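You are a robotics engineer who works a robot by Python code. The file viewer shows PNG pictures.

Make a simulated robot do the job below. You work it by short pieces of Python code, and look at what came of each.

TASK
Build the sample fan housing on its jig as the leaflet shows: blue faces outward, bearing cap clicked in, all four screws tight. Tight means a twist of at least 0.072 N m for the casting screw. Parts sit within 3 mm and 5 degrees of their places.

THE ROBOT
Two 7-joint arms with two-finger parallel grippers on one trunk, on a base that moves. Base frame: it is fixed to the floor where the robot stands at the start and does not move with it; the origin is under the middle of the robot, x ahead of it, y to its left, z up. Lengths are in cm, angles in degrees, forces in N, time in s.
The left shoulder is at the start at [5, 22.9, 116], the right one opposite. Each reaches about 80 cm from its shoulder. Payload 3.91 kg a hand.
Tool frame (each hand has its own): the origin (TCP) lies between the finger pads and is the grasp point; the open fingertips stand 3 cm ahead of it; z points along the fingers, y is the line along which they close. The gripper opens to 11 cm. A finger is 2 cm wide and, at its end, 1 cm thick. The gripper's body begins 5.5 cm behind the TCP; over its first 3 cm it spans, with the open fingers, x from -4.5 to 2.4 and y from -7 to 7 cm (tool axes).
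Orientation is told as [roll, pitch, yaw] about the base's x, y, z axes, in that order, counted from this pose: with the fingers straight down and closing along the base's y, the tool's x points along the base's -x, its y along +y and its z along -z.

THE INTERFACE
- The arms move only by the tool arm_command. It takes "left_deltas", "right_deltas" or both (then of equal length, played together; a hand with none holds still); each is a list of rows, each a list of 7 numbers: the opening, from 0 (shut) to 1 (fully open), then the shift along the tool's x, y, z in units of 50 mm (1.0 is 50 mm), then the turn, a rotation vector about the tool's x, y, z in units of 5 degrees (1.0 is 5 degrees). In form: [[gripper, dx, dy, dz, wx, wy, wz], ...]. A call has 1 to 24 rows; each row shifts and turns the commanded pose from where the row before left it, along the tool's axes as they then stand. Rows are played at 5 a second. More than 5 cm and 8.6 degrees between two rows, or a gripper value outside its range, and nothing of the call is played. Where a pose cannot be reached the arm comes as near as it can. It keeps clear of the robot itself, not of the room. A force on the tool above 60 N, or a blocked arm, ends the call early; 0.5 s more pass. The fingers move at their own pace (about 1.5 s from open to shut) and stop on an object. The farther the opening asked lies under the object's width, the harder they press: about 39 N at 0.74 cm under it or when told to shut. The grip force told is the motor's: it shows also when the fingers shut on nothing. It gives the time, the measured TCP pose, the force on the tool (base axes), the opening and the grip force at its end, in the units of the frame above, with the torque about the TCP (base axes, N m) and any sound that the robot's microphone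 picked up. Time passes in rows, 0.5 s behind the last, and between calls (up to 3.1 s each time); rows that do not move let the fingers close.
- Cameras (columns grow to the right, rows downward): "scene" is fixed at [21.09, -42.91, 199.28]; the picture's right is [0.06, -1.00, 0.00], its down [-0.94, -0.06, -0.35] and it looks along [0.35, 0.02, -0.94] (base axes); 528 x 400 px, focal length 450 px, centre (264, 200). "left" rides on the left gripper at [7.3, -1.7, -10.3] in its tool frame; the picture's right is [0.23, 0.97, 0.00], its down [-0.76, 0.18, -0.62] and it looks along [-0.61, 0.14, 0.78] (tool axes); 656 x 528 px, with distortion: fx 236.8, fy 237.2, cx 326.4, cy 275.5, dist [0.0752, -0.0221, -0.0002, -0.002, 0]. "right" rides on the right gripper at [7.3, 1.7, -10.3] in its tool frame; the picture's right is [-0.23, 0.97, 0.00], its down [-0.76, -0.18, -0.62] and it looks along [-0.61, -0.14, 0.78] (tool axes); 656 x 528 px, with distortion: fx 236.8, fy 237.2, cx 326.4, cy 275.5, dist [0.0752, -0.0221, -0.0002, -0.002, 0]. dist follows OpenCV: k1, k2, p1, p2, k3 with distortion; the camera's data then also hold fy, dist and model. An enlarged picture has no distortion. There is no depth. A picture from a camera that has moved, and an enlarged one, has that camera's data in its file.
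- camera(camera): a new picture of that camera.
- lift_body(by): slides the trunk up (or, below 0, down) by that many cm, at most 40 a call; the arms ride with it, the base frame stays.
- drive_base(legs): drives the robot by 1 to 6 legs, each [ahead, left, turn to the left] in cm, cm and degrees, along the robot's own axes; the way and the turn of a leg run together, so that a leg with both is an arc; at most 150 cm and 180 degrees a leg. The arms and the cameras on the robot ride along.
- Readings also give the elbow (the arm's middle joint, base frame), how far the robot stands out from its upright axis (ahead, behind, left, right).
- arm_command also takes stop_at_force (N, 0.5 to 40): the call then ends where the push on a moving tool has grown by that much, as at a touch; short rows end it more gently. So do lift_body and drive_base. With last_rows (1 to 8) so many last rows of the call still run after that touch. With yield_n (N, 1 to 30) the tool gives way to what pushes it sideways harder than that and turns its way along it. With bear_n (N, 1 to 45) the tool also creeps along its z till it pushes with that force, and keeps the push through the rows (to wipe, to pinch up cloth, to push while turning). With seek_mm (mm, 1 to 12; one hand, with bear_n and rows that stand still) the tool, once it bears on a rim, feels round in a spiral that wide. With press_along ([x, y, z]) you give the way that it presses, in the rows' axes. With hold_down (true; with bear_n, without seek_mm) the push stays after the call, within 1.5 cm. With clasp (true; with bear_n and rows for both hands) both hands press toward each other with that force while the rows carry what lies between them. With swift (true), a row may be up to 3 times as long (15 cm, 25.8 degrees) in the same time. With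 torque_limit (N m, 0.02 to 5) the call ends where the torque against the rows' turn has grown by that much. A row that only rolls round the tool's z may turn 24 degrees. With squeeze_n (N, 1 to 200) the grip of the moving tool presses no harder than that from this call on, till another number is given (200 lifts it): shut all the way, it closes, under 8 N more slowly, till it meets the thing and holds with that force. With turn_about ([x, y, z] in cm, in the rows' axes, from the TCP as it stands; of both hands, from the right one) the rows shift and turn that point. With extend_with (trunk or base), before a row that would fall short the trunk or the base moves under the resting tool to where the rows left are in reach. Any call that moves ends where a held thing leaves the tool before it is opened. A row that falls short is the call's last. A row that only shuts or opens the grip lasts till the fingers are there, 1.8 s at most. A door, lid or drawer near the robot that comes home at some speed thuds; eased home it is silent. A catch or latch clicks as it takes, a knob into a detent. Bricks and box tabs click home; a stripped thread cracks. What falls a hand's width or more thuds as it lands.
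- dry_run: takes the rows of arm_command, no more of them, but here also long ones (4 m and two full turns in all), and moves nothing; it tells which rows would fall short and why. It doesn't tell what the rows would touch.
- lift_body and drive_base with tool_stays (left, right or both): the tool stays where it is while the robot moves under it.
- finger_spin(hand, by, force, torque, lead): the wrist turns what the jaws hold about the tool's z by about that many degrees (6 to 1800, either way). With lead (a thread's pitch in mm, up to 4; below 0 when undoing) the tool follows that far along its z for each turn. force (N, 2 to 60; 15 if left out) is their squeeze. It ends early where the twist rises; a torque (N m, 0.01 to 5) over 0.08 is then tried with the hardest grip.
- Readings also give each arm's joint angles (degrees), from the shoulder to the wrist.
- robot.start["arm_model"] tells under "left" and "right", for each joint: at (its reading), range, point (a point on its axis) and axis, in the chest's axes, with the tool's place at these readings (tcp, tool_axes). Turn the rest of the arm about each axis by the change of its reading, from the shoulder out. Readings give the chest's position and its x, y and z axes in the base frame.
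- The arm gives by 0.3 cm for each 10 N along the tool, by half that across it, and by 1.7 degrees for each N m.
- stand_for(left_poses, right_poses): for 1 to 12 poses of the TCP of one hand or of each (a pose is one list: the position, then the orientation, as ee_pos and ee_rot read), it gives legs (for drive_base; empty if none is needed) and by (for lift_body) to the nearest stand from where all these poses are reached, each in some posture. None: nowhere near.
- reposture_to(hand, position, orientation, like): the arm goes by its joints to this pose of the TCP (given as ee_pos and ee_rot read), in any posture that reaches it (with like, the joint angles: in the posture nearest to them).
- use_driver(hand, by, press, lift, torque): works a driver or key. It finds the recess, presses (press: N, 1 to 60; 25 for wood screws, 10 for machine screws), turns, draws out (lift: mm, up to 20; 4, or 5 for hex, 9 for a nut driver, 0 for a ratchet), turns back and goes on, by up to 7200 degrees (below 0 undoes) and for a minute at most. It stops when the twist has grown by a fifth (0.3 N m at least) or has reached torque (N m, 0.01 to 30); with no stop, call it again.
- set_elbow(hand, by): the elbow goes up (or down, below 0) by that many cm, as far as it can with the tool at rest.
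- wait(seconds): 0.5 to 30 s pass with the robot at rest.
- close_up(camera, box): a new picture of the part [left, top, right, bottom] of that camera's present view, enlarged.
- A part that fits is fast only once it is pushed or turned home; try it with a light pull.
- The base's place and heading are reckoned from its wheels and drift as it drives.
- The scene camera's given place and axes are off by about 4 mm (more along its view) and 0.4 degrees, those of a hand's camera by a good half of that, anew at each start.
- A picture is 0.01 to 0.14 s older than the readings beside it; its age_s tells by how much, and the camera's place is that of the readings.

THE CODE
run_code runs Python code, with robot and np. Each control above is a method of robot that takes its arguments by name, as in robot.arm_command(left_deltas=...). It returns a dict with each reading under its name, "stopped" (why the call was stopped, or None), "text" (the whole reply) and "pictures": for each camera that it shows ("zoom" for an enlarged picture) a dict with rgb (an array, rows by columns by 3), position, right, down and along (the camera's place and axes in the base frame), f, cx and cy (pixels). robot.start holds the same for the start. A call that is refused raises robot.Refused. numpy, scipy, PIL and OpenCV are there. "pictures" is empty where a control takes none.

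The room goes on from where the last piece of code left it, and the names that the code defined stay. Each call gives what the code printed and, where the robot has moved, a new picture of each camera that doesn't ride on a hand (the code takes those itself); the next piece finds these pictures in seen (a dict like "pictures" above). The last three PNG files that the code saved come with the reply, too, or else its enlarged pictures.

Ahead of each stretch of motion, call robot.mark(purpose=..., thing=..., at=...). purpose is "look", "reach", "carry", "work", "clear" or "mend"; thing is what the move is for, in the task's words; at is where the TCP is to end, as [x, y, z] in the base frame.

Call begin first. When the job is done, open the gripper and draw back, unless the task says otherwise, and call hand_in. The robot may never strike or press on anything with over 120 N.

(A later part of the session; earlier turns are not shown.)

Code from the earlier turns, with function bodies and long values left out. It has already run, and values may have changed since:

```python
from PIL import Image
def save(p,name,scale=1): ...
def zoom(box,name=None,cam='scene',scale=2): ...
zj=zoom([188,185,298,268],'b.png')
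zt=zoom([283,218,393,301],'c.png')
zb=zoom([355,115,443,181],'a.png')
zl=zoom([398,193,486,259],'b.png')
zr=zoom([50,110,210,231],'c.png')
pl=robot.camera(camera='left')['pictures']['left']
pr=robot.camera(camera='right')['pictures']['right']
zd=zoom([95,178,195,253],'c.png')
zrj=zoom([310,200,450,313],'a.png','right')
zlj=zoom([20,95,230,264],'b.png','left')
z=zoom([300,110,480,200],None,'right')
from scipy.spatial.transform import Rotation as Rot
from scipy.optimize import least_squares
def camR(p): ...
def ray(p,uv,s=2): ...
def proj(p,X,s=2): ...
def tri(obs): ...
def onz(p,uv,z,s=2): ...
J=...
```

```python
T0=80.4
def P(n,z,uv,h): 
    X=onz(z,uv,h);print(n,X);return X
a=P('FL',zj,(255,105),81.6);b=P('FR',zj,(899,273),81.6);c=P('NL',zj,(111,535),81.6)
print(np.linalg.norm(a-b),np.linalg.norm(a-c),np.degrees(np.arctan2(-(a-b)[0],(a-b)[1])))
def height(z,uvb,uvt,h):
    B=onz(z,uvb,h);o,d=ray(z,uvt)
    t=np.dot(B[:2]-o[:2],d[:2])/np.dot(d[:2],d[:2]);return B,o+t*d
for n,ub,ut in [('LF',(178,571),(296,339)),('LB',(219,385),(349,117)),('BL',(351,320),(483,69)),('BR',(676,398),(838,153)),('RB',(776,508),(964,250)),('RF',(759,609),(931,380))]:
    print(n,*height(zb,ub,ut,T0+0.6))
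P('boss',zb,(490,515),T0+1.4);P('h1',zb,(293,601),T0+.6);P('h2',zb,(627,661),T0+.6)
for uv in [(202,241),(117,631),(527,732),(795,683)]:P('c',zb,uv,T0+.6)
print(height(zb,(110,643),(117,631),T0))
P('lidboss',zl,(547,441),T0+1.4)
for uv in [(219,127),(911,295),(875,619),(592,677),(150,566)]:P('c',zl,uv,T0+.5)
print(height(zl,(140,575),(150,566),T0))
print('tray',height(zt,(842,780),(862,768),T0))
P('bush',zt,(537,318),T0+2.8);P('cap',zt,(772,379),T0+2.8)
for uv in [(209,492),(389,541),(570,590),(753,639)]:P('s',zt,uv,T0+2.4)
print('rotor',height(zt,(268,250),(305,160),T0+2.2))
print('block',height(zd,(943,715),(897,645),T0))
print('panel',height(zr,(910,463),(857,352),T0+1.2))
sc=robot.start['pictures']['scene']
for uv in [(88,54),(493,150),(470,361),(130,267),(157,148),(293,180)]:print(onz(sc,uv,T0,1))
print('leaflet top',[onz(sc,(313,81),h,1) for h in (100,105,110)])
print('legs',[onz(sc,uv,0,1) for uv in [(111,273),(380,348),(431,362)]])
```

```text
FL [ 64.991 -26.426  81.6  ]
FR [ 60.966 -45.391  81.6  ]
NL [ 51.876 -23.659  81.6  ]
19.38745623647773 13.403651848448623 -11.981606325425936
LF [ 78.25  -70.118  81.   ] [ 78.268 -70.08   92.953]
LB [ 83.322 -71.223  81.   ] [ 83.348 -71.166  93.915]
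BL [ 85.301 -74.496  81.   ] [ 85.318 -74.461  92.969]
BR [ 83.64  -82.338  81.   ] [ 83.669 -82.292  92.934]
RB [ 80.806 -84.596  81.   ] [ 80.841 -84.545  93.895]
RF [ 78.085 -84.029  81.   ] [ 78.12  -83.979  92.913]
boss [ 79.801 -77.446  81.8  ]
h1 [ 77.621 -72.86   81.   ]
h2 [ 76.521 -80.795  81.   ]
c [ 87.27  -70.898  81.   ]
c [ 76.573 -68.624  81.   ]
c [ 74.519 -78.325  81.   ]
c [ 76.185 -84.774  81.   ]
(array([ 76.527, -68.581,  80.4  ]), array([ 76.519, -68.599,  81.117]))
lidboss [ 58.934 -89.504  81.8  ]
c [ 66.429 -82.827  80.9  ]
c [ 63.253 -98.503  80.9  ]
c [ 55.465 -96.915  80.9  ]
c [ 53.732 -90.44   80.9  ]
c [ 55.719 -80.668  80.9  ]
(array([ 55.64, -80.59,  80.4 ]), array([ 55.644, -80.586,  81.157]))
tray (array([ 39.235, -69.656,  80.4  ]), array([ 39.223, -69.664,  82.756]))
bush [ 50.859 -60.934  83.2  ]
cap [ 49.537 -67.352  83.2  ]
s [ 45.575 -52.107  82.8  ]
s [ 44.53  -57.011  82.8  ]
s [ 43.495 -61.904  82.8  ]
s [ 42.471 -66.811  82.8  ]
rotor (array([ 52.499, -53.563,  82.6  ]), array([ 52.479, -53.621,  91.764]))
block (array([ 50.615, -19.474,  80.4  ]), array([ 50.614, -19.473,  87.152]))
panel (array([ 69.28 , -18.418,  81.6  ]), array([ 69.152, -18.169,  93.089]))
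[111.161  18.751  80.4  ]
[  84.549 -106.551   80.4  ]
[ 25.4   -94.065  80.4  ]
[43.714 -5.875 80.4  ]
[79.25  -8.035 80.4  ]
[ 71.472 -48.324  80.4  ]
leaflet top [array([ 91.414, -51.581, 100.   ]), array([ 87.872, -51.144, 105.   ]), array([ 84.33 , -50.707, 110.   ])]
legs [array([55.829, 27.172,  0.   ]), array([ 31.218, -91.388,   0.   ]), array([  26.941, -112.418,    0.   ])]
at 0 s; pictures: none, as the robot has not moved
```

```python
zhl=zoom([10,195,140,295],'a.png');zhr=zoom([195,243,325,343],'b.png');zw=zoom([0,290,220,400],'c.png')
YAW=-12.0
def Rz(a): return Rot.from_euler('z',a,degrees=True).as_matrix()
def T2B(u,v,z): return Rz(YAW)@np.array([u,v,z],float)
def B2T(X): return Rz(-YAW)@np.array(X,float)
for tilt in (0,-15,-25,-40):
    r=robot.stand_for(right_poses=[list(T2B(98.9,-59.1,91.5))+[0,tilt,YAW]])
    print(tilt,r['text'])
r=robot.stand_for(right_poses=[list(T2B(98.9,-59.1,91.5))+[0,-20,YAW],list(T2B(67,-22,93))+[0,-20,YAW]]);print(r)
r=robot.stand_for(right_poses=[list(T2B(115,-59.1,91.5))+[0,0,YAW]]);print(r)
```

```text
0 legs: [[15.0, -45.0, 0.0], [0.0, 0.0, 30.0]]
by: 0.0
-15 legs: [[15.0, -45.0, 0.0], [0.0, 0.0, 30.0]]
by: 0.0
-25 legs: [[15.0, -45.0, 0.0], [0.0, 0.0, 30.0]]
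by: 0.0
-40 legs: [[15.0, -45.0, 0.0], [0.0, 0.0, 15.0]]
by: 0.0
{'stopped': None, 'text': 'legs: [[15.0, -37.5, 0.0], [0.0, 0.0, 30.0]]\nby: 0.0', 'legs': [[15.0, -37.5, 0.0], [0.0, 0.0, 30.0]], 'by': 0.0, 'pictures': {}}
{'stopped': None, 'text': 'legs: None\nby: None', 'legs': None, 'by': None, 'pictures': {}}
at 0 s; pictures: scene, a.png, b.png, c.png
```

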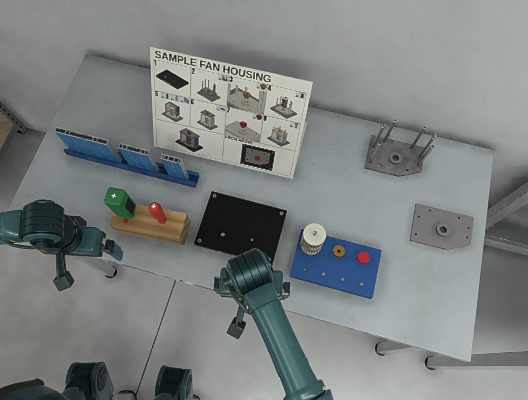

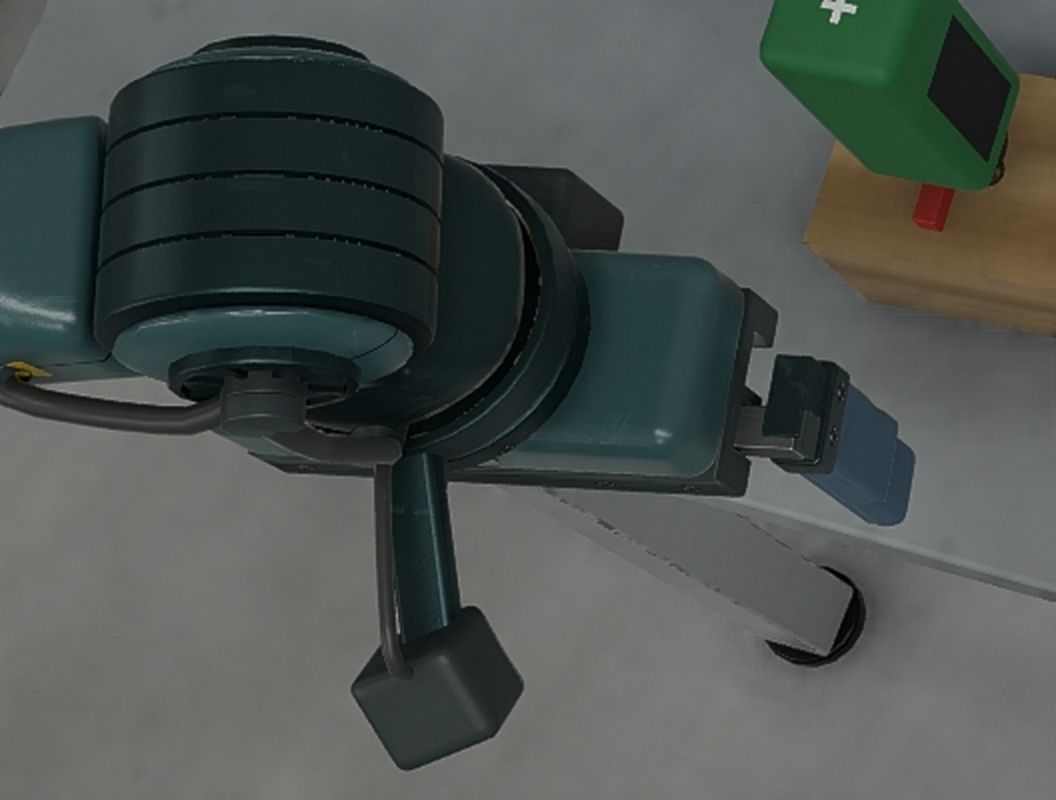

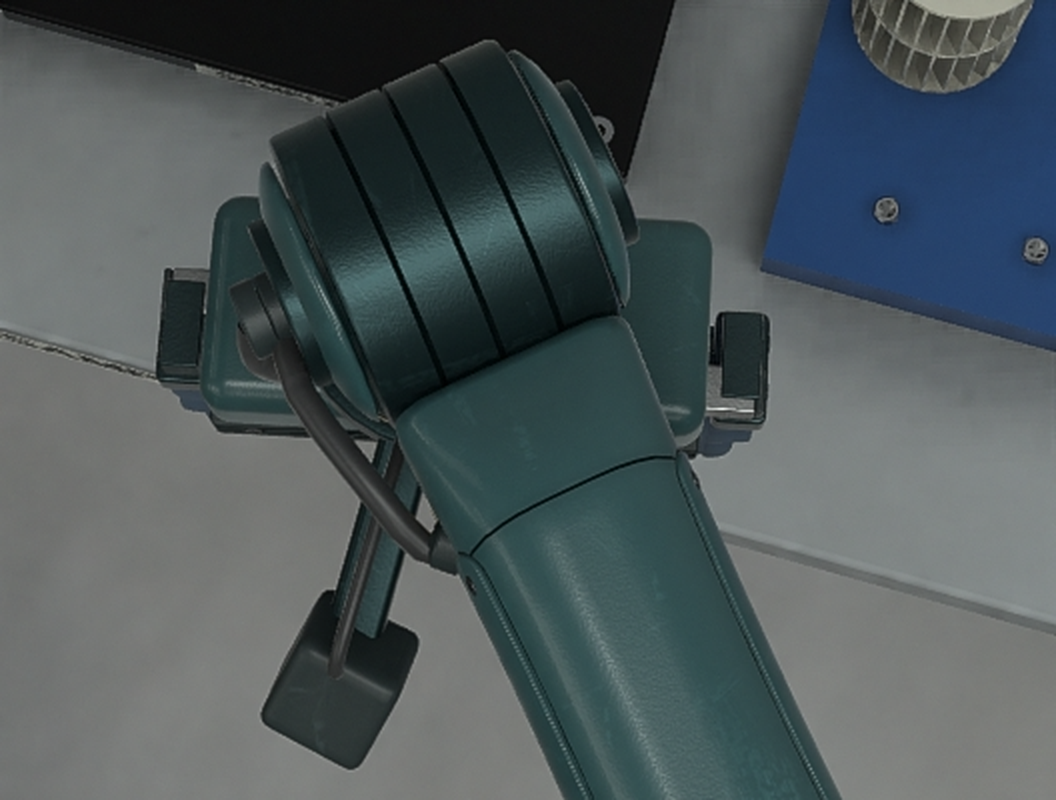

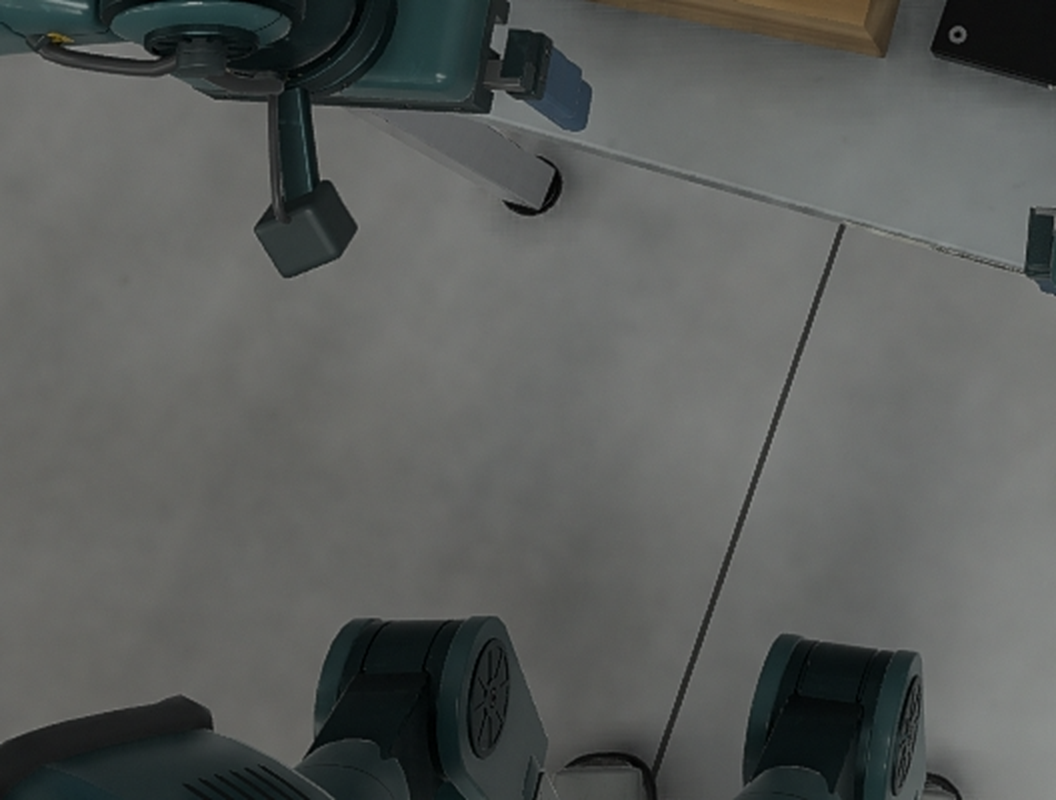

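```python
S=robot.start
tr=np.array(S['right_ee_pos']);tl=np.array(S['left_ee_pos'])
for h in (117,120):
    print(h,[onz(zhr,uv,h)-tr for uv in [(213,205),(200,400),(713,232),(703,425)]])
print('carr',[onz(zhr,uv,116)-tr for uv in [(161,330),(769,365)]])
for h in (117,120): print('motor',[onz(zhl,uv,h)-tl for uv in [(570,168),(623,215)]])
print('rail',[onz(zhl,uv,116)-tl for uv in [(778,310),(746,495)]])
for h in (45,55,65): print('knee',onz(zw,(420,617),h),onz(zw,(850,640),h))
AM=S['arm_model']
def fk(side,q):
    m=AM[side];R=np.eye(3);t=np.zeros(3);pts=[];axs=[]
    for i in range(7):
        p=np.array(m['point'][i]);a=np.array(m['axis'][i]);a=a/np.linalg.norm(a)
        pts.append(R@p+t);axs.append(R@a)
        th=np.radians(q[i]-m['at'][i]);K=np.array([[0,-a[2],a[1]],[a[2],0,-a[0]],[-a[1],a[0],0]])
        Ri=np.eye(3)+np.sin(th)*K+(1-np.cos(th))*K@K
        t=R@(p-Ri@p)+t;R=R@Ri
    return R@np.array(m['tcp'])+t,R@np.array(m['tool_axes']).T,np.array(pts),np.array(axs)
R0=np.diag([-1.,1,-1])
def E2R(e): return Rot.from_euler('xyz',e,degrees=True).as_matrix()@R0
def R2E(R): return Rot.from_matrix(R@R0).as_euler('xyz',degrees=True)
for s in ('left','right'):
    for e in (2,10,20,30,45):
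        q=list(AM[s]['at']);q[3]=e;p=fk(s,q)[2];print(s,e,np.linalg.norm(p[5]-p[1]))
    p=fk(s,[0]*7);print(p[0],p[1],p[2])
```

```text
117 [array([2.313, 5.404, 7.26 ]), array([-2.141,  5.281,  7.26 ]), array([ 2.382, -6.13 ,  7.26 ]), array([-2.013, -6.105,  7.26 ])]
120 [array([ 1.713,  5.076, 10.26 ]), array([-2.578,  4.957, 10.26 ]), array([ 1.78 , -6.038, 10.26 ]), array([-2.455, -6.013, 10.26 ])]
carr [array([-0.457,  6.437,  6.26 ]), array([-0.413, -7.586,  6.26 ])]
motor [array([ 4.819, -0.884,  6.89 ]), array([ 3.725, -2.389,  6.89 ])]
motor [array([ 3.908, -2.229,  9.89 ]), array([ 2.854, -3.679,  9.89 ])]
rail [array([ 1.877, -6.138,  5.89 ]), array([-2.647, -6.207,  5.89 ])]
knee [19.09 13.94 45.  ] [ 19.392 -15.074  45.   ]
knee [19.219 10.255 55.   ] [ 19.502 -16.878  55.   ]
knee [19.349  6.571 65.   ] [ 19.612 -18.682  65.   ]
left 2 61.053006970617375
left 10 61.10929990331532
left 20 60.76121802113141
left 30 59.95083362819607
left 45 57.88289475073125
[  4.982  22.911 -79.992] [[-1. -0. -0.]
 [-0.  1.  0.]
 [ 0.  0. -1.]] [[  5.     16.46    0.   ]
 [  5.     22.9     0.   ]
 [  4.996  22.895  -9.299]
 [  6.992  22.897 -30.997]
 [  4.988  22.899 -40.591]
 [  4.984  22.905 -60.992]
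 [  4.979  22.906 -66.492]]
right 2 61.0577610049704
right 10 61.113906080772225
right 20 60.76560820391032
right 30 59.95497473215556
right 45 57.88660445063988
[  5.012 -22.915 -79.997] [[-1.  0. -0.]
 [ 0.  1. -0.]
 [ 0. -0. -1.]] [[  5.    -16.46    0.   ]
 [  5.    -22.9     0.   ]
 [  5.004 -22.895  -9.302]
 [  7.005 -22.902 -31.   ]
 [  5.003 -22.905 -40.593]
 [  5.005 -22.912 -60.997]
 [  5.006 -22.913 -66.497]]
at 0 s; pictures: none, as the robot has not moved
```

```python
from scipy import ndimage as ndi
from PIL import ImageDraw
def full(cam): 
    p=robot.camera(camera=cam)['pictures'][cam];p['cam']=cam;p['stand']=STAND;return p
def rawpx(p,X):
    c=(np.array(X,float)-p['position'])@camR(p);x,y=c[0]/c[2],c[1]/c[2]
    if 'dist' in p:
        k1,k2,p1,p2,_=p['dist'];r2=x*x+y*y;k=1+k1*r2+k2*r2*r2
        x,y=x*k+2*p1*x*y+p2*(r2+2*x*x),y*k+p1*(r2+2*y*y)+2*p2*x*y
    return np.array([x*p['f']+p['cx'],y*p.get('fy',p['f'])+p['cy']])
STAND=0
def zat(cam,X,mag=6,p=None):
    p=p or full(cam);H,W=p['rgb'].shape[:2];c=rawpx(p,X);w,h=W/mag,H/mag
    l=min(max(c[0]-w/2,0),W-w);t=min(max(c[1]-h/2,0),H-h)
    z=zoom([int(l),int(t),int(l+w),int(t+h)],None,cam);z['cam']=cam;z['stand']=STAND;return z
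def montage(ims,name,cols=2,scale=1):
    ims=[Image.fromarray(i['rgb'] if isinstance(i,dict) else i) if not isinstance(i,Image.Image) else i for i in ims]
    if scale!=1: ims=[i.resize((int(i.width*scale),int(i.height*scale)),Image.LANCZOS) for i in ims]
    w=max(i.width for i in ims);h=max(i.height for i in ims);rows=-(-len(ims)//cols)
    M=Image.new('RGB',(w*min(cols,len(ims)),h*rows))
    for k,i in enumerate(ims): M.paste(i,(k%cols*w,k//cols*h))
    M.save(name)
for z in (zj,zt,zb,zl,zr,zd): z['cam']='scene';z['stand']=0
zrj['cam']='right';zlj['cam']='left';zrj['stand']=zlj['stand']=0
r0tray=zat('right',[49,-57,85],4);r0lid=zat('right',[59,-89,81.5],6);r0drv=zat('right',[56,-4,96],3.5);l0drv=zat('left',[55,-6,95],4.5)
montage([r0tray,r0lid,r0drv,l0drv],'a.png')
```

```text
at 0 s; pictures: a.png
```

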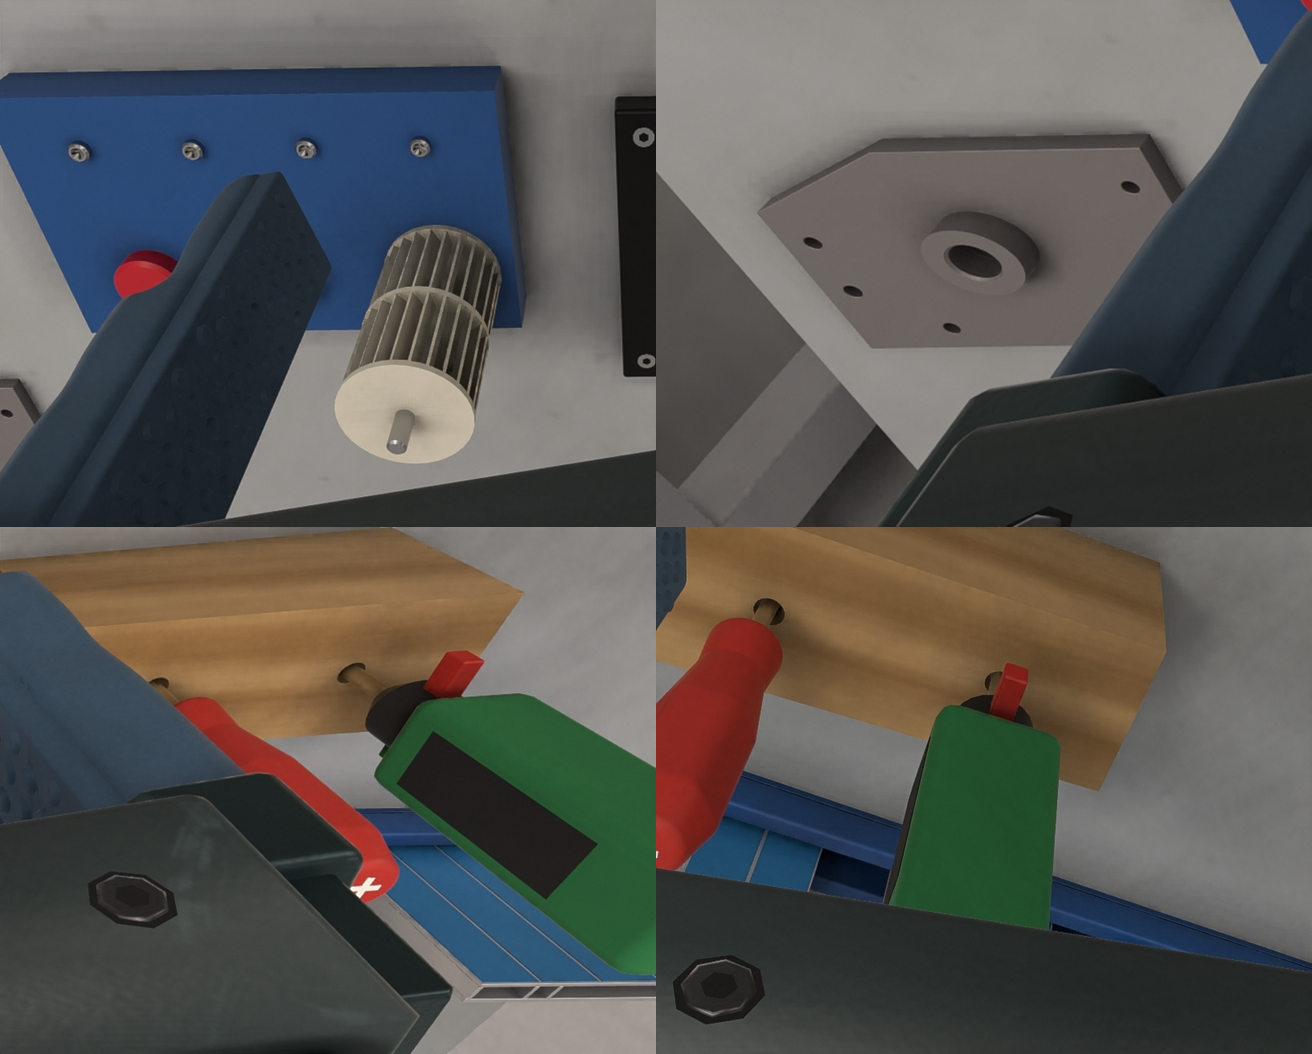

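```python
def samp(p,X,sig=0.7):
    key='_f%g'%sig
    if key not in p: p[key]=ndi.gaussian_filter(p['rgb'].astype(float),(sig,sig,0))
    uv=proj(p,X,1);return np.stack([ndi.map_coordinates(p[key][...,c],[uv[...,1],uv[...,0]],order=1,mode='nearest') for c in range(3)],-1)
def circ(p,X0,r,d=None,ang=(0,360),sign=0,fixr=False,iters=3):
    X=np.array(X0,float);d=d or 0.3*r;th=np.radians(np.linspace(*ang,90,endpoint=False));D=np.stack([np.cos(th),np.sin(th),0*th],-1)
    for it in range(iters):
        rr=np.linspace(r-d,r+d,61);I=samp(p,X+rr[None,:,None]*D[:,None,:]);G=np.gradient(I,axis=1)
        g=np.linalg.norm(G,axis=-1) if sign==0 else sign*G.sum(-1)
        k=g[:,1:-1].argmax(1)+1;E=X[:2]+rr[k][:,None]*D[:,:2]
        f=lambda x:np.linalg.norm(E-x[:2],axis=1)-(r if fixr else x[2])
        s=least_squares(f,[X[0],X[1],r],loss='cauchy',f_scale=0.012);X[:2]=s.x[:2];r=r if fixr else s.x[2];d=max(d*0.6,0.05)
    return X,r,np.median(np.abs(f(s.x)))
OBS=[]  # pic,name,uv,sigma
PT={}
def addc(p,name,uv,z,r,s=1,**k):
    X,r2,e=circ(p,onz(p,uv,z,s),r,**k);OBS.append((p,name,proj(p,X,1),0.3));PT.setdefault(name,X);print(name,p['cam'],proj(p,X,s)-uv,round(r2,3),round(e,3))
def addp(p,name,uv,z,s=1,sig=0.7):
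    X=onz(p,uv,z,s);OBS.append((p,name,proj(p,X,1),sig));PT.setdefault(name,X)
for k in ('FL','FR','NL','NR'):
    for p,uv in J[k]: addc(p,'j'+k,uv,81.6,0.5,2,sign=-1)
for k in ('big','small'):
    for p,uv in J[k]: addp(p,'p'+k,uv,82.7,2,0.5)
for i,(a,b) in enumerate(zip([(209,492),(389,541),(570,590),(753,639)],[(420,148.5),(305.5,150),(191.5,151.5),(78,153)])):
    addp(zt,'s%d'%i,a,83,2,1);addp(r0tray,'s%d'%i,b,83,1,1)
addc(zt,'rot',(305,159),91.7,2.85,2,sign=-1,d=0.3);addc(r0tray,'rot',(404,413),91.7,2.85,1,sign=-1,d=0.3,ang=(60,300))
addp(zt,'shaft',(311,137),94,2);addp(r0tray,'shaft',(396,447),94)
for n,a,b in [('LF',(214,497),(474,187)),('RF',(830,536),(157,242)),('RB',(843,421),(196,291)),('BR',(731,298),(296,328))]:
    addc(zl,'l'+n,a,81.1,0.35,2,sign=1);addc(r0lid,'l'+n,b,81.1,0.35,1,sign=1)
addp(zd,'redx',(617,302),98,2);addp(r0drv,'redx',(366,888-527),98,1,1.5)
addp(zd,'blkNL',(153,502),87.1,2,1);addp(r0drv,'blkNL',(523,592-527),87.1,1,1);addp(l0drv,'blkNL',(1166-656,652-527),87.1,1,1.5)
CAL={c:np.zeros(6) for c in ('scene','left','right')};STO={0:np.zeros(3)};REF=0
LEVEL=[['jFL','jFR','jNL','jNR'],['pbig','psmall'],['s0','s1','s2','s3'],['lLF','lRF','lRB','lBR']]
def pose_of(p,CAL,STO,dn=None):
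    R=camR(p);c=CAL[p['cam']];o=np.array(p['position'])+R@c[:3];R=R@Rot.from_rotvec(np.radians(c[3:])).as_matrix()
    if dn is not None: o=o+dn[:3];R=Rot.from_rotvec(np.radians(dn[3:])).as_matrix()@R
    if p['cam']!='scene':
        s=STO[p['stand']];Q=Rz(s[2]);C=np.array([56,-34,0.]);o=Q@(o-C)+C+[s[0],s[1],0];R=Q@R
    return o,R
def cor(p):
    o,R=pose_of(p,CAL,STO,DN.get(pkey(p)));q=dict(p);q.update(position=o,right=R[:,0],down=R[:,1],along=R[:,2]);return q
def pkey(p): return (p['cam'],tuple(np.round(p['position'],2)))
EXTRA=[];DN={}
def BA(verbose=True,sp=0.03,sa=0.04):
    names=list(PT);cams=list(CAL);sts=[s for s in STO if s!=REF];keys=sorted({pkey(o[0]) for o in OBS if o[0]['cam']!='scene'})
    pics={}
    for p,n,uv,sg in OBS: pics.setdefault(id(p),(p,[]))[1].append((n,uv,sg))
    def un(x):
        i=0;c={};s={REF:np.zeros(3)};P={};dn={}
        for k in cams:c[k]=x[i:i+6];i+=6
        for k in sts:s[k]=x[i:i+3];i+=3
        for k in keys:dn[k]=x[i:i+6];i+=6
        for k in names:P[k]=x[i:i+3];i+=3
        return c,s,dn,P
    def f(x):
        c,s,dn,P=un(x);r=[]
        for p,l in pics.values():
            o,R=pose_of(p,c,s,dn.get(pkey(p)));X=(np.array([P[n] for n,_,_ in l])-o)@R
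            uv=X[:,:2]/X[:,2:]*p['f']+[p['cx']-.5,p['cy']-.5]
            r.append(((uv-np.array([a[1] for a in l]))/np.array([a[2] for a in l])[:,None]).ravel())
        for k in cams: r.append(c[k]/(np.array([.4,.4,.7,.4,.4,.4]) if k=='scene' else np.array([.22,.22,.35,.22,.22,.22])))
        for k in sts: r.append(s[k]/[2,2,2])
        for k in keys: r.append(dn[k]/np.array([sp]*3+[sa]*3))
        for L in LEVEL:
            z=np.array([P[n][2] for n in L if n in P]);r.append((z-z.mean())/0.005)
        for e in EXTRA: r.append(np.atleast_1d(e(c,s,P)))
        return np.concatenate(r)
    x0=np.concatenate([CAL[k] for k in cams]+[STO[k] for k in sts]+[DN.get(k,np.zeros(6)) for k in keys]+[PT[k] for k in names])
    so=least_squares(f,x0,loss='soft_l1',f_scale=2.0,max_nfev=40);c,s,dn,P=un(so.x);CAL.update(c);STO.update(s);PT.update(P);DN.update(dn)
    sd=np.sqrt(np.diag(np.linalg.pinv(so.jac.T@so.jac)));cs,ss,_,Ps=un(sd)
    global PSD;PSD=Ps
    print('cost',so.cost,len(so.fun)-len(x0))
    for k in cams:print(k,c[k],cs[k])
    for k in sts:print('stand',k,s[k],ss[k])
    i=0
    for p,l in pics.values():
        for n,uv,sg in l:
            if np.abs(so.fun[i:i+2]).max()>2.5:print('  out',p['cam'],n,so.fun[i:i+2]*sg)
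            i+=2
    if verbose:
        for k in names:print(k,P[k],B2T(P[k])[:2],Ps[k])
BA()
```

```text
jFL scene [-0.073  0.447] 0.488 0.012
jFL right [ 0.152 -0.253] 0.485 0.012
jFR scene [-0.06  -0.201] 0.489 0.012
jFR right [ 0.24  -0.322] 0.483 0.012
jFR left [0.172 0.563] 0.487 0.017
jNL scene [-0.707 -0.349] 0.481 0.013
jNL left [-0.304 -0.397] 0.483 0.012
jNR right [-0.268  0.206] 0.485 0.007
jNR left [-0.467  1.12 ] 0.481 0.012
rot scene [-1.133 -0.977] 2.838 0.014
rot right [ 1.875 -0.518] 2.912 0.035
lLF scene [-0.515  1.001] 0.32 0.011
lLF right [-0.034 -0.228] 0.312 0.013
lRF scene [-1.118  0.325] 0.321 0.009
lRF right [-0.49   0.553] 0.306 0.016
lRB scene [-0.619  1.157] 0.338 0.01
lRB right [ 0.66  -0.121] 0.327 0.018
lBR scene [-0.515  1.504] 0.325 0.009
lBR right [-0.489 -0.38 ] 0.311 0.015
cost 5.693535431123435 40
scene [-0.316 -0.04   0.291  0.051 -0.064  0.222] [0.296 0.3   0.554 0.157 0.15  0.144]
left [ 0.105 -0.038 -0.087 -0.068 -0.04   0.026] [0.195 0.173 0.259 0.142 0.141 0.134]
right [-0.173  0.089  0.115 -0.162  0.064 -0.026] [0.189 0.165 0.251 0.125 0.122 0.127]
jFL [ 65.094 -26.006  81.784] [ 69.078 -11.904] [0.361 0.196 0.41 ]
jFR [ 61.023 -44.896  81.784] [ 69.024 -31.227] [0.339 0.25  0.41 ]
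jNL [ 52.053 -23.196  81.785] [ 55.739 -11.867] [0.283 0.18  0.41 ]
jNR [ 47.984 -42.074  81.784] [ 55.683 -31.179] [0.265 0.226 0.41 ]
pbig [ 53.886 -29.409  82.879] [ 58.823 -17.562] [0.29  0.187 0.4  ]
psmall [ 52.794 -37.313  82.879] [ 59.398 -25.521] [0.286 0.209 0.4  ]
s0 [ 45.653 -51.524  83.067] [ 55.368 -40.906] [0.263 0.273 0.403]
s1 [ 44.594 -56.407  83.067] [ 55.347 -45.902] [0.262 0.302 0.403]
s2 [ 43.54  -61.279  83.067] [ 55.33  -50.887] [0.261 0.332 0.403]
s3 [ 42.494 -66.152  83.066] [ 55.319 -55.872] [0.262 0.364 0.403]
rot [ 52.478 -53.029  92.252] [ 62.356 -40.96 ] [0.28  0.277 0.34 ]
shaft [ 52.458 -53.027  94.182] [ 62.337 -40.962] [0.281 0.277 0.334]
lLF [ 57.376 -81.574  80.94 ] [ 73.082 -67.862] [0.343 0.479 0.415]
lRF [ 57.257 -95.389  80.94 ] [ 75.838 -81.4  ] [0.359 0.584 0.415]
lRB [ 59.983 -95.958  80.94 ] [ 78.623 -81.39 ] [0.375 0.591 0.415]
lBR [ 62.794 -93.694  80.94 ] [ 80.902 -78.59 ] [0.388 0.575 0.415]
redx [ 54.969 -14.488  99.735] [56.78  -2.743] [0.288 0.192 0.316]
blkNL [53.46  -0.23  87.077] [52.34 10.89] [0.303 0.254 0.391]
at 0 s; pictures: none, as the robot has not moved
```

```python
YAW=-12.16
def ortho(p,c,z,half,ppc=60,grid=1,marks=(),gain=1):
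    # plan view in bench axes: u up, v to the left
    hu,hv=half if hasattr(half,'__len__') else (half,half)
    us=c[0]+hu-(np.arange(int(2*hu*ppc))+.5)/ppc;vs=c[1]+hv-(np.arange(int(2*hv*ppc))+.5)/ppc
    U,V=np.meshgrid(us,vs,indexing='ij');X=np.stack([U,V,0*U+z],-1)@Rz(YAW).T
    im=Image.fromarray(np.clip(samp(p,X,0.3)*gain,0,255).astype(np.uint8));d=ImageDraw.Draw(im)
    px=lambda u,v:((c[1]+hv-v)*ppc-.5,(c[0]+hu-u)*ppc-.5)
    if grid:
        for u in np.arange(np.ceil((c[0]-hu)/grid)*grid,c[0]+hu,grid): y=px(u,0)[1];d.line([0,y,8,y],fill='yellow');d.text((10,y-5),'%g'%u,fill='yellow')
        for v in np.arange(np.ceil((c[1]-hv)/grid)*grid,c[1]+hv,grid): x=px(0,v)[0];d.line([x,0,x,8],fill='yellow');d.text((x-8,10),'%g'%v,fill='yellow')
    for m in marks:
        x,y=px(m[0],m[1]);r=m[2]*ppc;d.ellipse([x-r,y-r,x+r,y+r],outline='lime')
    return im
zp1=zat('scene',onz(zr,(200,200),91),6);zp2=zat('scene',onz(zr,(680,320),91),5)
q=cor(zr)
for uv in [(30,143),(46,117),(376,230),(388,201),(449,249),(657,269),(731,322),(869,322)]: print(B2T(onz(q,uv,93)))
print(height(q,(910,463),(857,352),82.0))
montage([ortho(cor(zp1),(71.5,18),93,(2,9),60),ortho(cor(zp2),(71.5,3),93,(2,9),60)],'a.png',1)
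montage([zp1,zp2],'b.png',2,1.3)
print('green top',[B2T(onz(cor(zd),(199,191),h)) for h in (102,105,108)], B2T(onz(cor(r0drv),(351,673-527),87.08,1)))
def rel(u0,v0,h,u,v,z,pitch,yaw):
    X=Rz(-h)@np.array([u-u0,v-v0,z]);return list(X)+[0,pitch,yaw-h]
st=(23,-32,18)
for n,a in dict(cast=(99.2,-58.4,92,-18,0),castup=(99.2,-58.4,98,-18,0),place=(67,-21.5,93.5,-18,0),bush=(62.3,-48.5,86,0,0),bush2=(62,-21.5,86.5,0,0),lid=(76.3,-74.5,84.2,0,0),lid2=(62,-21.5,100,0,0)).items():
    print(n,robot.stand_for(right_poses=[rel(*st,*a)])['text'].replace('\n',' '))
for n,a in dict(l1=(71.5,18,94,0,90),l2=(71.5,18,94,0,-90),lup=(71.5,18,108,0,90),p1=(66.7,-21.5,108,0,90),p2=(66.7,-21.5,108,0,-90),p3=(63,-28.3,108,0,0)).items():
    print(n,robot.stand_for(left_poses=[rel(*st,*a)])['text'].replace('\n',' '))
```

```text
[71.515 32.523 93.   ]
[72.783 32.4   93.   ]
[71.561 17.535 93.   ]
[72.898 17.569 93.   ]
[71.544 14.407 93.   ]
[72.907  6.108 93.   ]
[71.495  2.477 93.   ]
[72.937 -2.77  93.   ]
(array([ 69.335, -18.08 ,  82.   ]), array([ 69.217, -17.851,  93.396]))
green top [array([ 56.182,   6.33 , 102.   ]), array([ 55.363,   4.985, 105.   ]), array([ 54.544,   3.64 , 108.   ])] [56.198  6.156 87.08 ]
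cast legs: [[15.0, 0.0, 0.0]] by: 0.0
castup legs: [[7.5, -7.5, 0.0]] by: 0.0
place legs: [] by: 10.0
bush legs: [] by: 0.0
bush2 legs: [] by: 10.0
lid legs: [] by: 0.0
lid2 legs: [[7.5, -7.5, 0.0]] by: 0.0
l1 legs: [[7.5, 7.5, 0.0]] by: 0.0
l2 legs: [[7.5, 7.5, 0.0]] by: 0.0
lup legs: [[15.0, 0.0, 0.0]] by: 0.0
p1 legs: [] by: 0.0
p2 legs: [] by: 0.0
p3 legs: [] by: 0.0
at 0 s; pictures: scene, a.png, b.png
```

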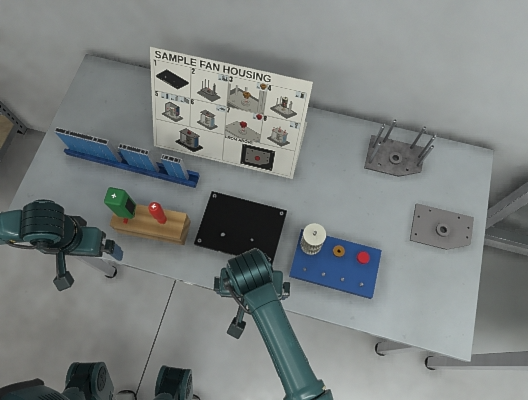

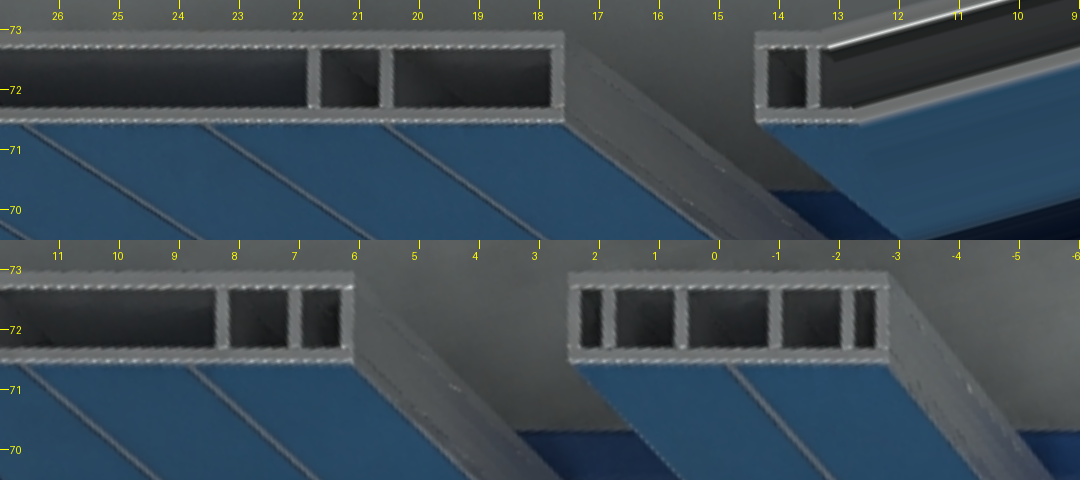

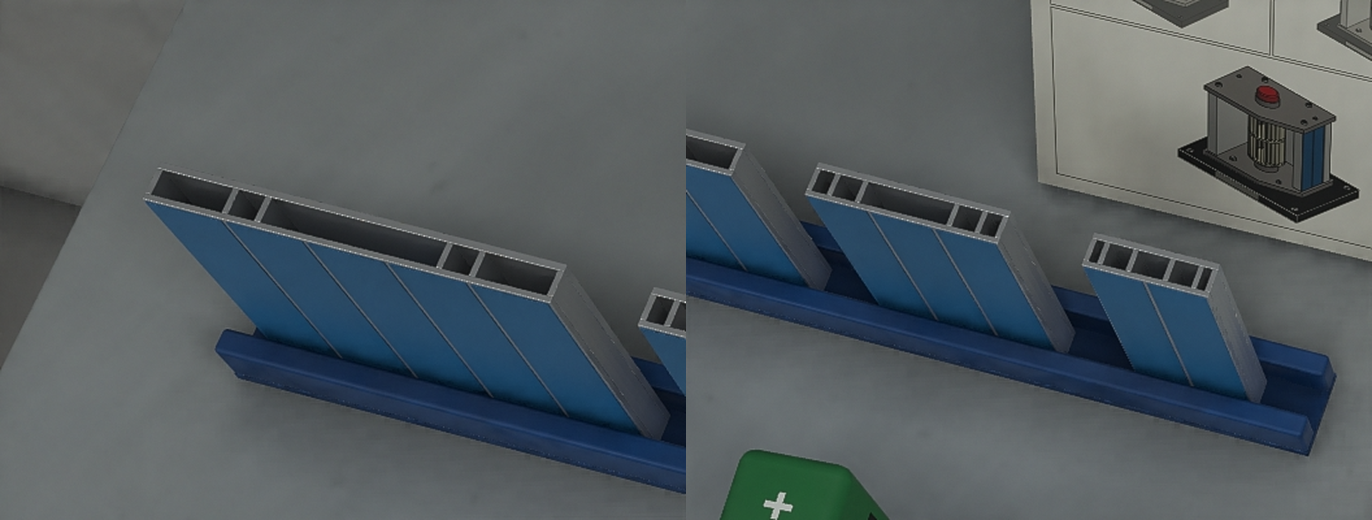

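```python
LAST=dict(S)
def upd(r,show=True):
    LAST.update({k:v for k,v in r.items() if k!='pictures'})
    if show: print(r['text'])
    return r
def leg_to(x,y,h):
    x0,y0,h0=LAST['robot x, y, heading'];d=(Rz(-h0)@[x-x0,y-y0,0]);th=np.radians(h-h0)
    k=np.sinc(th/2/np.pi);a=Rz(-(h-h0)/2)@d/k
    return [float(a[0]),float(a[1]),float(h-h0)]
A=T2B(20.5,-38,0);lg=leg_to(A[0],A[1],YAW+30);print(lg)
robot.mark(purpose='reach',thing='base casting with posts',at=[57.6,-68.1,109.7])
r=upd(robot.drive_base(legs=[lg]));STAND=1;STO[1]=np.zeros(3)
pl=full('left');pr=full('right');montage([pl,pr],'a.png')
```

```text
[5.351881024006146, -42.60718521913302, 17.84]
clock: 4.4
left_ee_pos: [52.27, -32.47, 110.02]
left_ee_rot: [0.0, 0.0, 17.7]
left_force: [-0.1, -0.2, -0.1]
left_ft_torque: [0.0, 0.0, 0.0]
left_width: 11.01
left_grip_force: 0.1
left_joint angles: [109.0, 5.7, -89.0, 84.9, -71.3, 94.4, -99.9]
left_elbow: [36.88, -7.15, 126.21]
right_ee_pos: [56.87, -66.83, 109.65]
right_ee_rot: [0.0, -0.1, 17.7]
right_force: [-1.2, 0.2, 0.3]
right_ft_torque: [0.01, 0.02, 0.0]
right_width: 11.01
right_grip_force: 0.0
right_joint angles: [-4.9, 110.2, 16.6, 113.9, -67.1, 91.7, -151.9]
right_elbow: [34.37, -86.91, 127.05]
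trunk travel left (down, up): [-38.0, 12.3]
robot x, y, heading: [11.68, -39.78, 17.8]
stands out: [45.8, 29.5, 29.5, 58.9]
chest position: [11.34, -40.08, 115.97]
chest axes: [[0.9528, 0.3036, 0.0001], [-0.3036, 0.9528, 0.0002], [0.0, -0.0002, 1.0]]
at 4 s; pictures: scene, a.png
```

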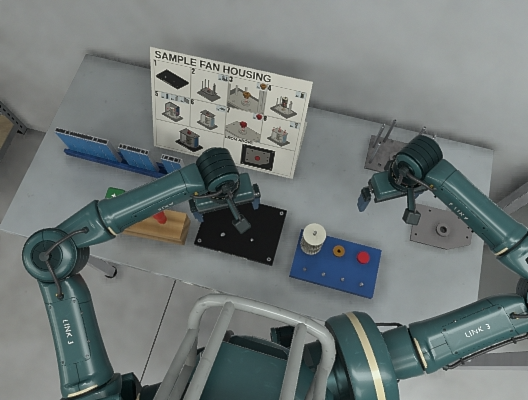

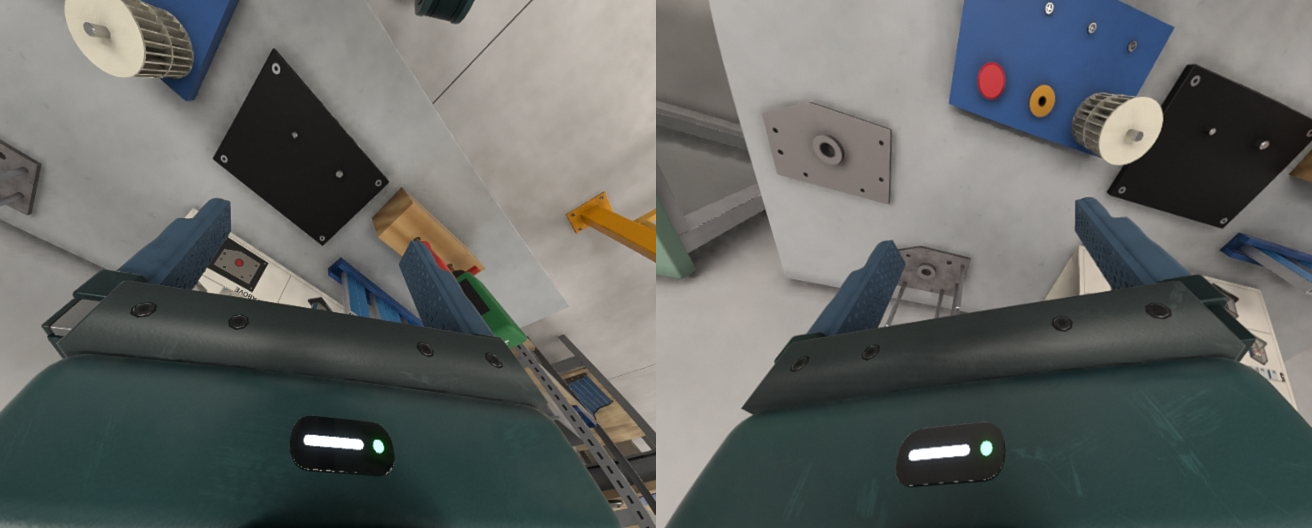

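```python
FEAT={**{n:(0.485,-1) for n in ('jFL','jFR','jNL','jNR')},**{n:(0.315,1) for n in ('lLF','lRF','lRB','lBR','lBL','lLB')}}
def coarse(q,X,r,sign,rng):
    th=np.linspace(0,2*np.pi,32,endpoint=False);D=np.stack([np.cos(th),np.sin(th),0*th],-1);g=np.arange(-rng,rng+1e-6,0.04)
    O=np.stack(list(np.meshgrid(g,g))+[np.zeros((len(g),)*2)],-1).reshape(-1,1,3)+X
    df=samp(q,O+(r+.06)*D)-samp(q,O+(r-.06)*D);df=np.linalg.norm(df,axis=-1) if sign==0 else sign*df.sum(-1)
    sc=np.tanh(df/40).mean(1);k=sc.argmax();return O[k,0],sc[k]
def auto(cam,names,rng=0.3,mag=6,name='a.png',add=True,cols=8):
    pf=full(cam);qf=cor(pf);th=[];out={}
    for n in names:
        r,sg=FEAT[n][:2];c=rawpx(qf,PT[n])
        if not(5<c[0]<pf['rgb'].shape[1]-5 and 5<c[1]<pf['rgb'].shape[0]-5):print(n,'outside');continue
        p=zat(cam,PT[n],mag if r<2 else 4,qf);q=cor(p);X,sc=coarse(q,PT[n],r,sg,rng);X,r2,e=circ(q,X,r,d=min(0.3*r,0.12),sign=sg)
        ok=e<0.025 and abs(r2-r)<0.03+0.04*r
        print(cam,n,(X-PT[n])[:2],'r %.3f e %.3f sc %.2f'%(r2,e,sc),'' if ok else 'BAD')
        if ok and add:OBS.append((p,n,proj(q,X,1),0.35))
        out[n]=X;th.append(ortho(q,B2T(X),X[2],r*1.8,80/(r*1.8),0,[list(B2T(X)[:2])+[r2]]))
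    if name and th:montage(th,name,cols)
    return out
for n,uv in [('lBL',(384,214)),('lLB',(247,287))]:
    addc(zl,n,uv,81.1,0.32,2,sign=1);PT[n]=onz(cor(zl),uv,80.94);LEVEL[3].append(n)
for n,z,uv,h,r,sg in [('bush',zt,(537,318),83.6,1.5,0),('lboss',zl,(547,441),81.9,1.8,0)]:
    addc(z,n,uv,h,r,2,sign=sg,d=0.12);PT[n]=onz(cor(z),uv,h);FEAT[n]=(r,sg)
FEAT['rot']=(2.85,-1)
auto('left',['jFL','jFR','jNL','jNR'],1.5,name='a.png');auto('right',['jFL','jFR','jNR','lLF','lRF','lRB','lBR','lBL','lLB','bush','lboss','rot'],1.2,name='b.png')
l1j=zat('left',(PT['pbig']+PT['psmall'])/2,6);r1j=zat('right',(PT['pbig']+PT['psmall'])/2,6);r1t=zat('right',[50,-63.5,83.5],6);r1c=zat('right',[80,-77,84],6)
montage([l1j,r1j,r1t,r1c],'c.png')
```

```text
lBL scene [-0.695  0.769] 0.319 0.01
lLB scene [-0.342  1.179] 0.339 0.008
bush scene [-0.279 -0.562] 1.502 0.01
lboss scene [-0.737 -0.34 ] 1.803 0.008
left jFL [-0.099  0.458] r 0.481 e 0.007 sc 1.00 
left jFR [0.006 0.427] r 0.479 e 0.004 sc 1.00 
left jNL [-0.13   0.387] r 0.480 e 0.005 sc 1.00 
left jNR [-0.029  0.339] r 0.478 e 0.003 sc 1.00 
right jFL [0.233 0.569] r 0.485 e 0.008 sc 1.00 
right jFR [0.305 0.438] r 0.483 e 0.005 sc 1.00 
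right jNR [0.257 0.352] r 0.480 e 0.005 sc 1.00 
right lLF [0.485 0.363] r 0.324 e 0.005 sc 1.00 
right lRF [0.559 0.405] r 0.322 e 0.005 sc 1.00 
right lRB [0.568 0.408] r 0.342 e 0.007 sc 1.00 
right lBR [0.55  0.413] r 0.321 e 0.006 sc 1.00 
right lBL [0.493 0.433] r 0.321 e 0.007 sc 1.00 
right lLB [0.466 0.403] r 0.343 e 0.006 sc 1.00 
right bush [0.4   0.303] r 1.496 e 0.003 sc 1.00 
right lboss [0.518 0.398] r 1.793 e 0.004 sc 0.73 
right rot [0.303 0.481] r 2.823 e 0.008 sc 1.00
at 4 s; pictures: a.png, b.png, c.png
```

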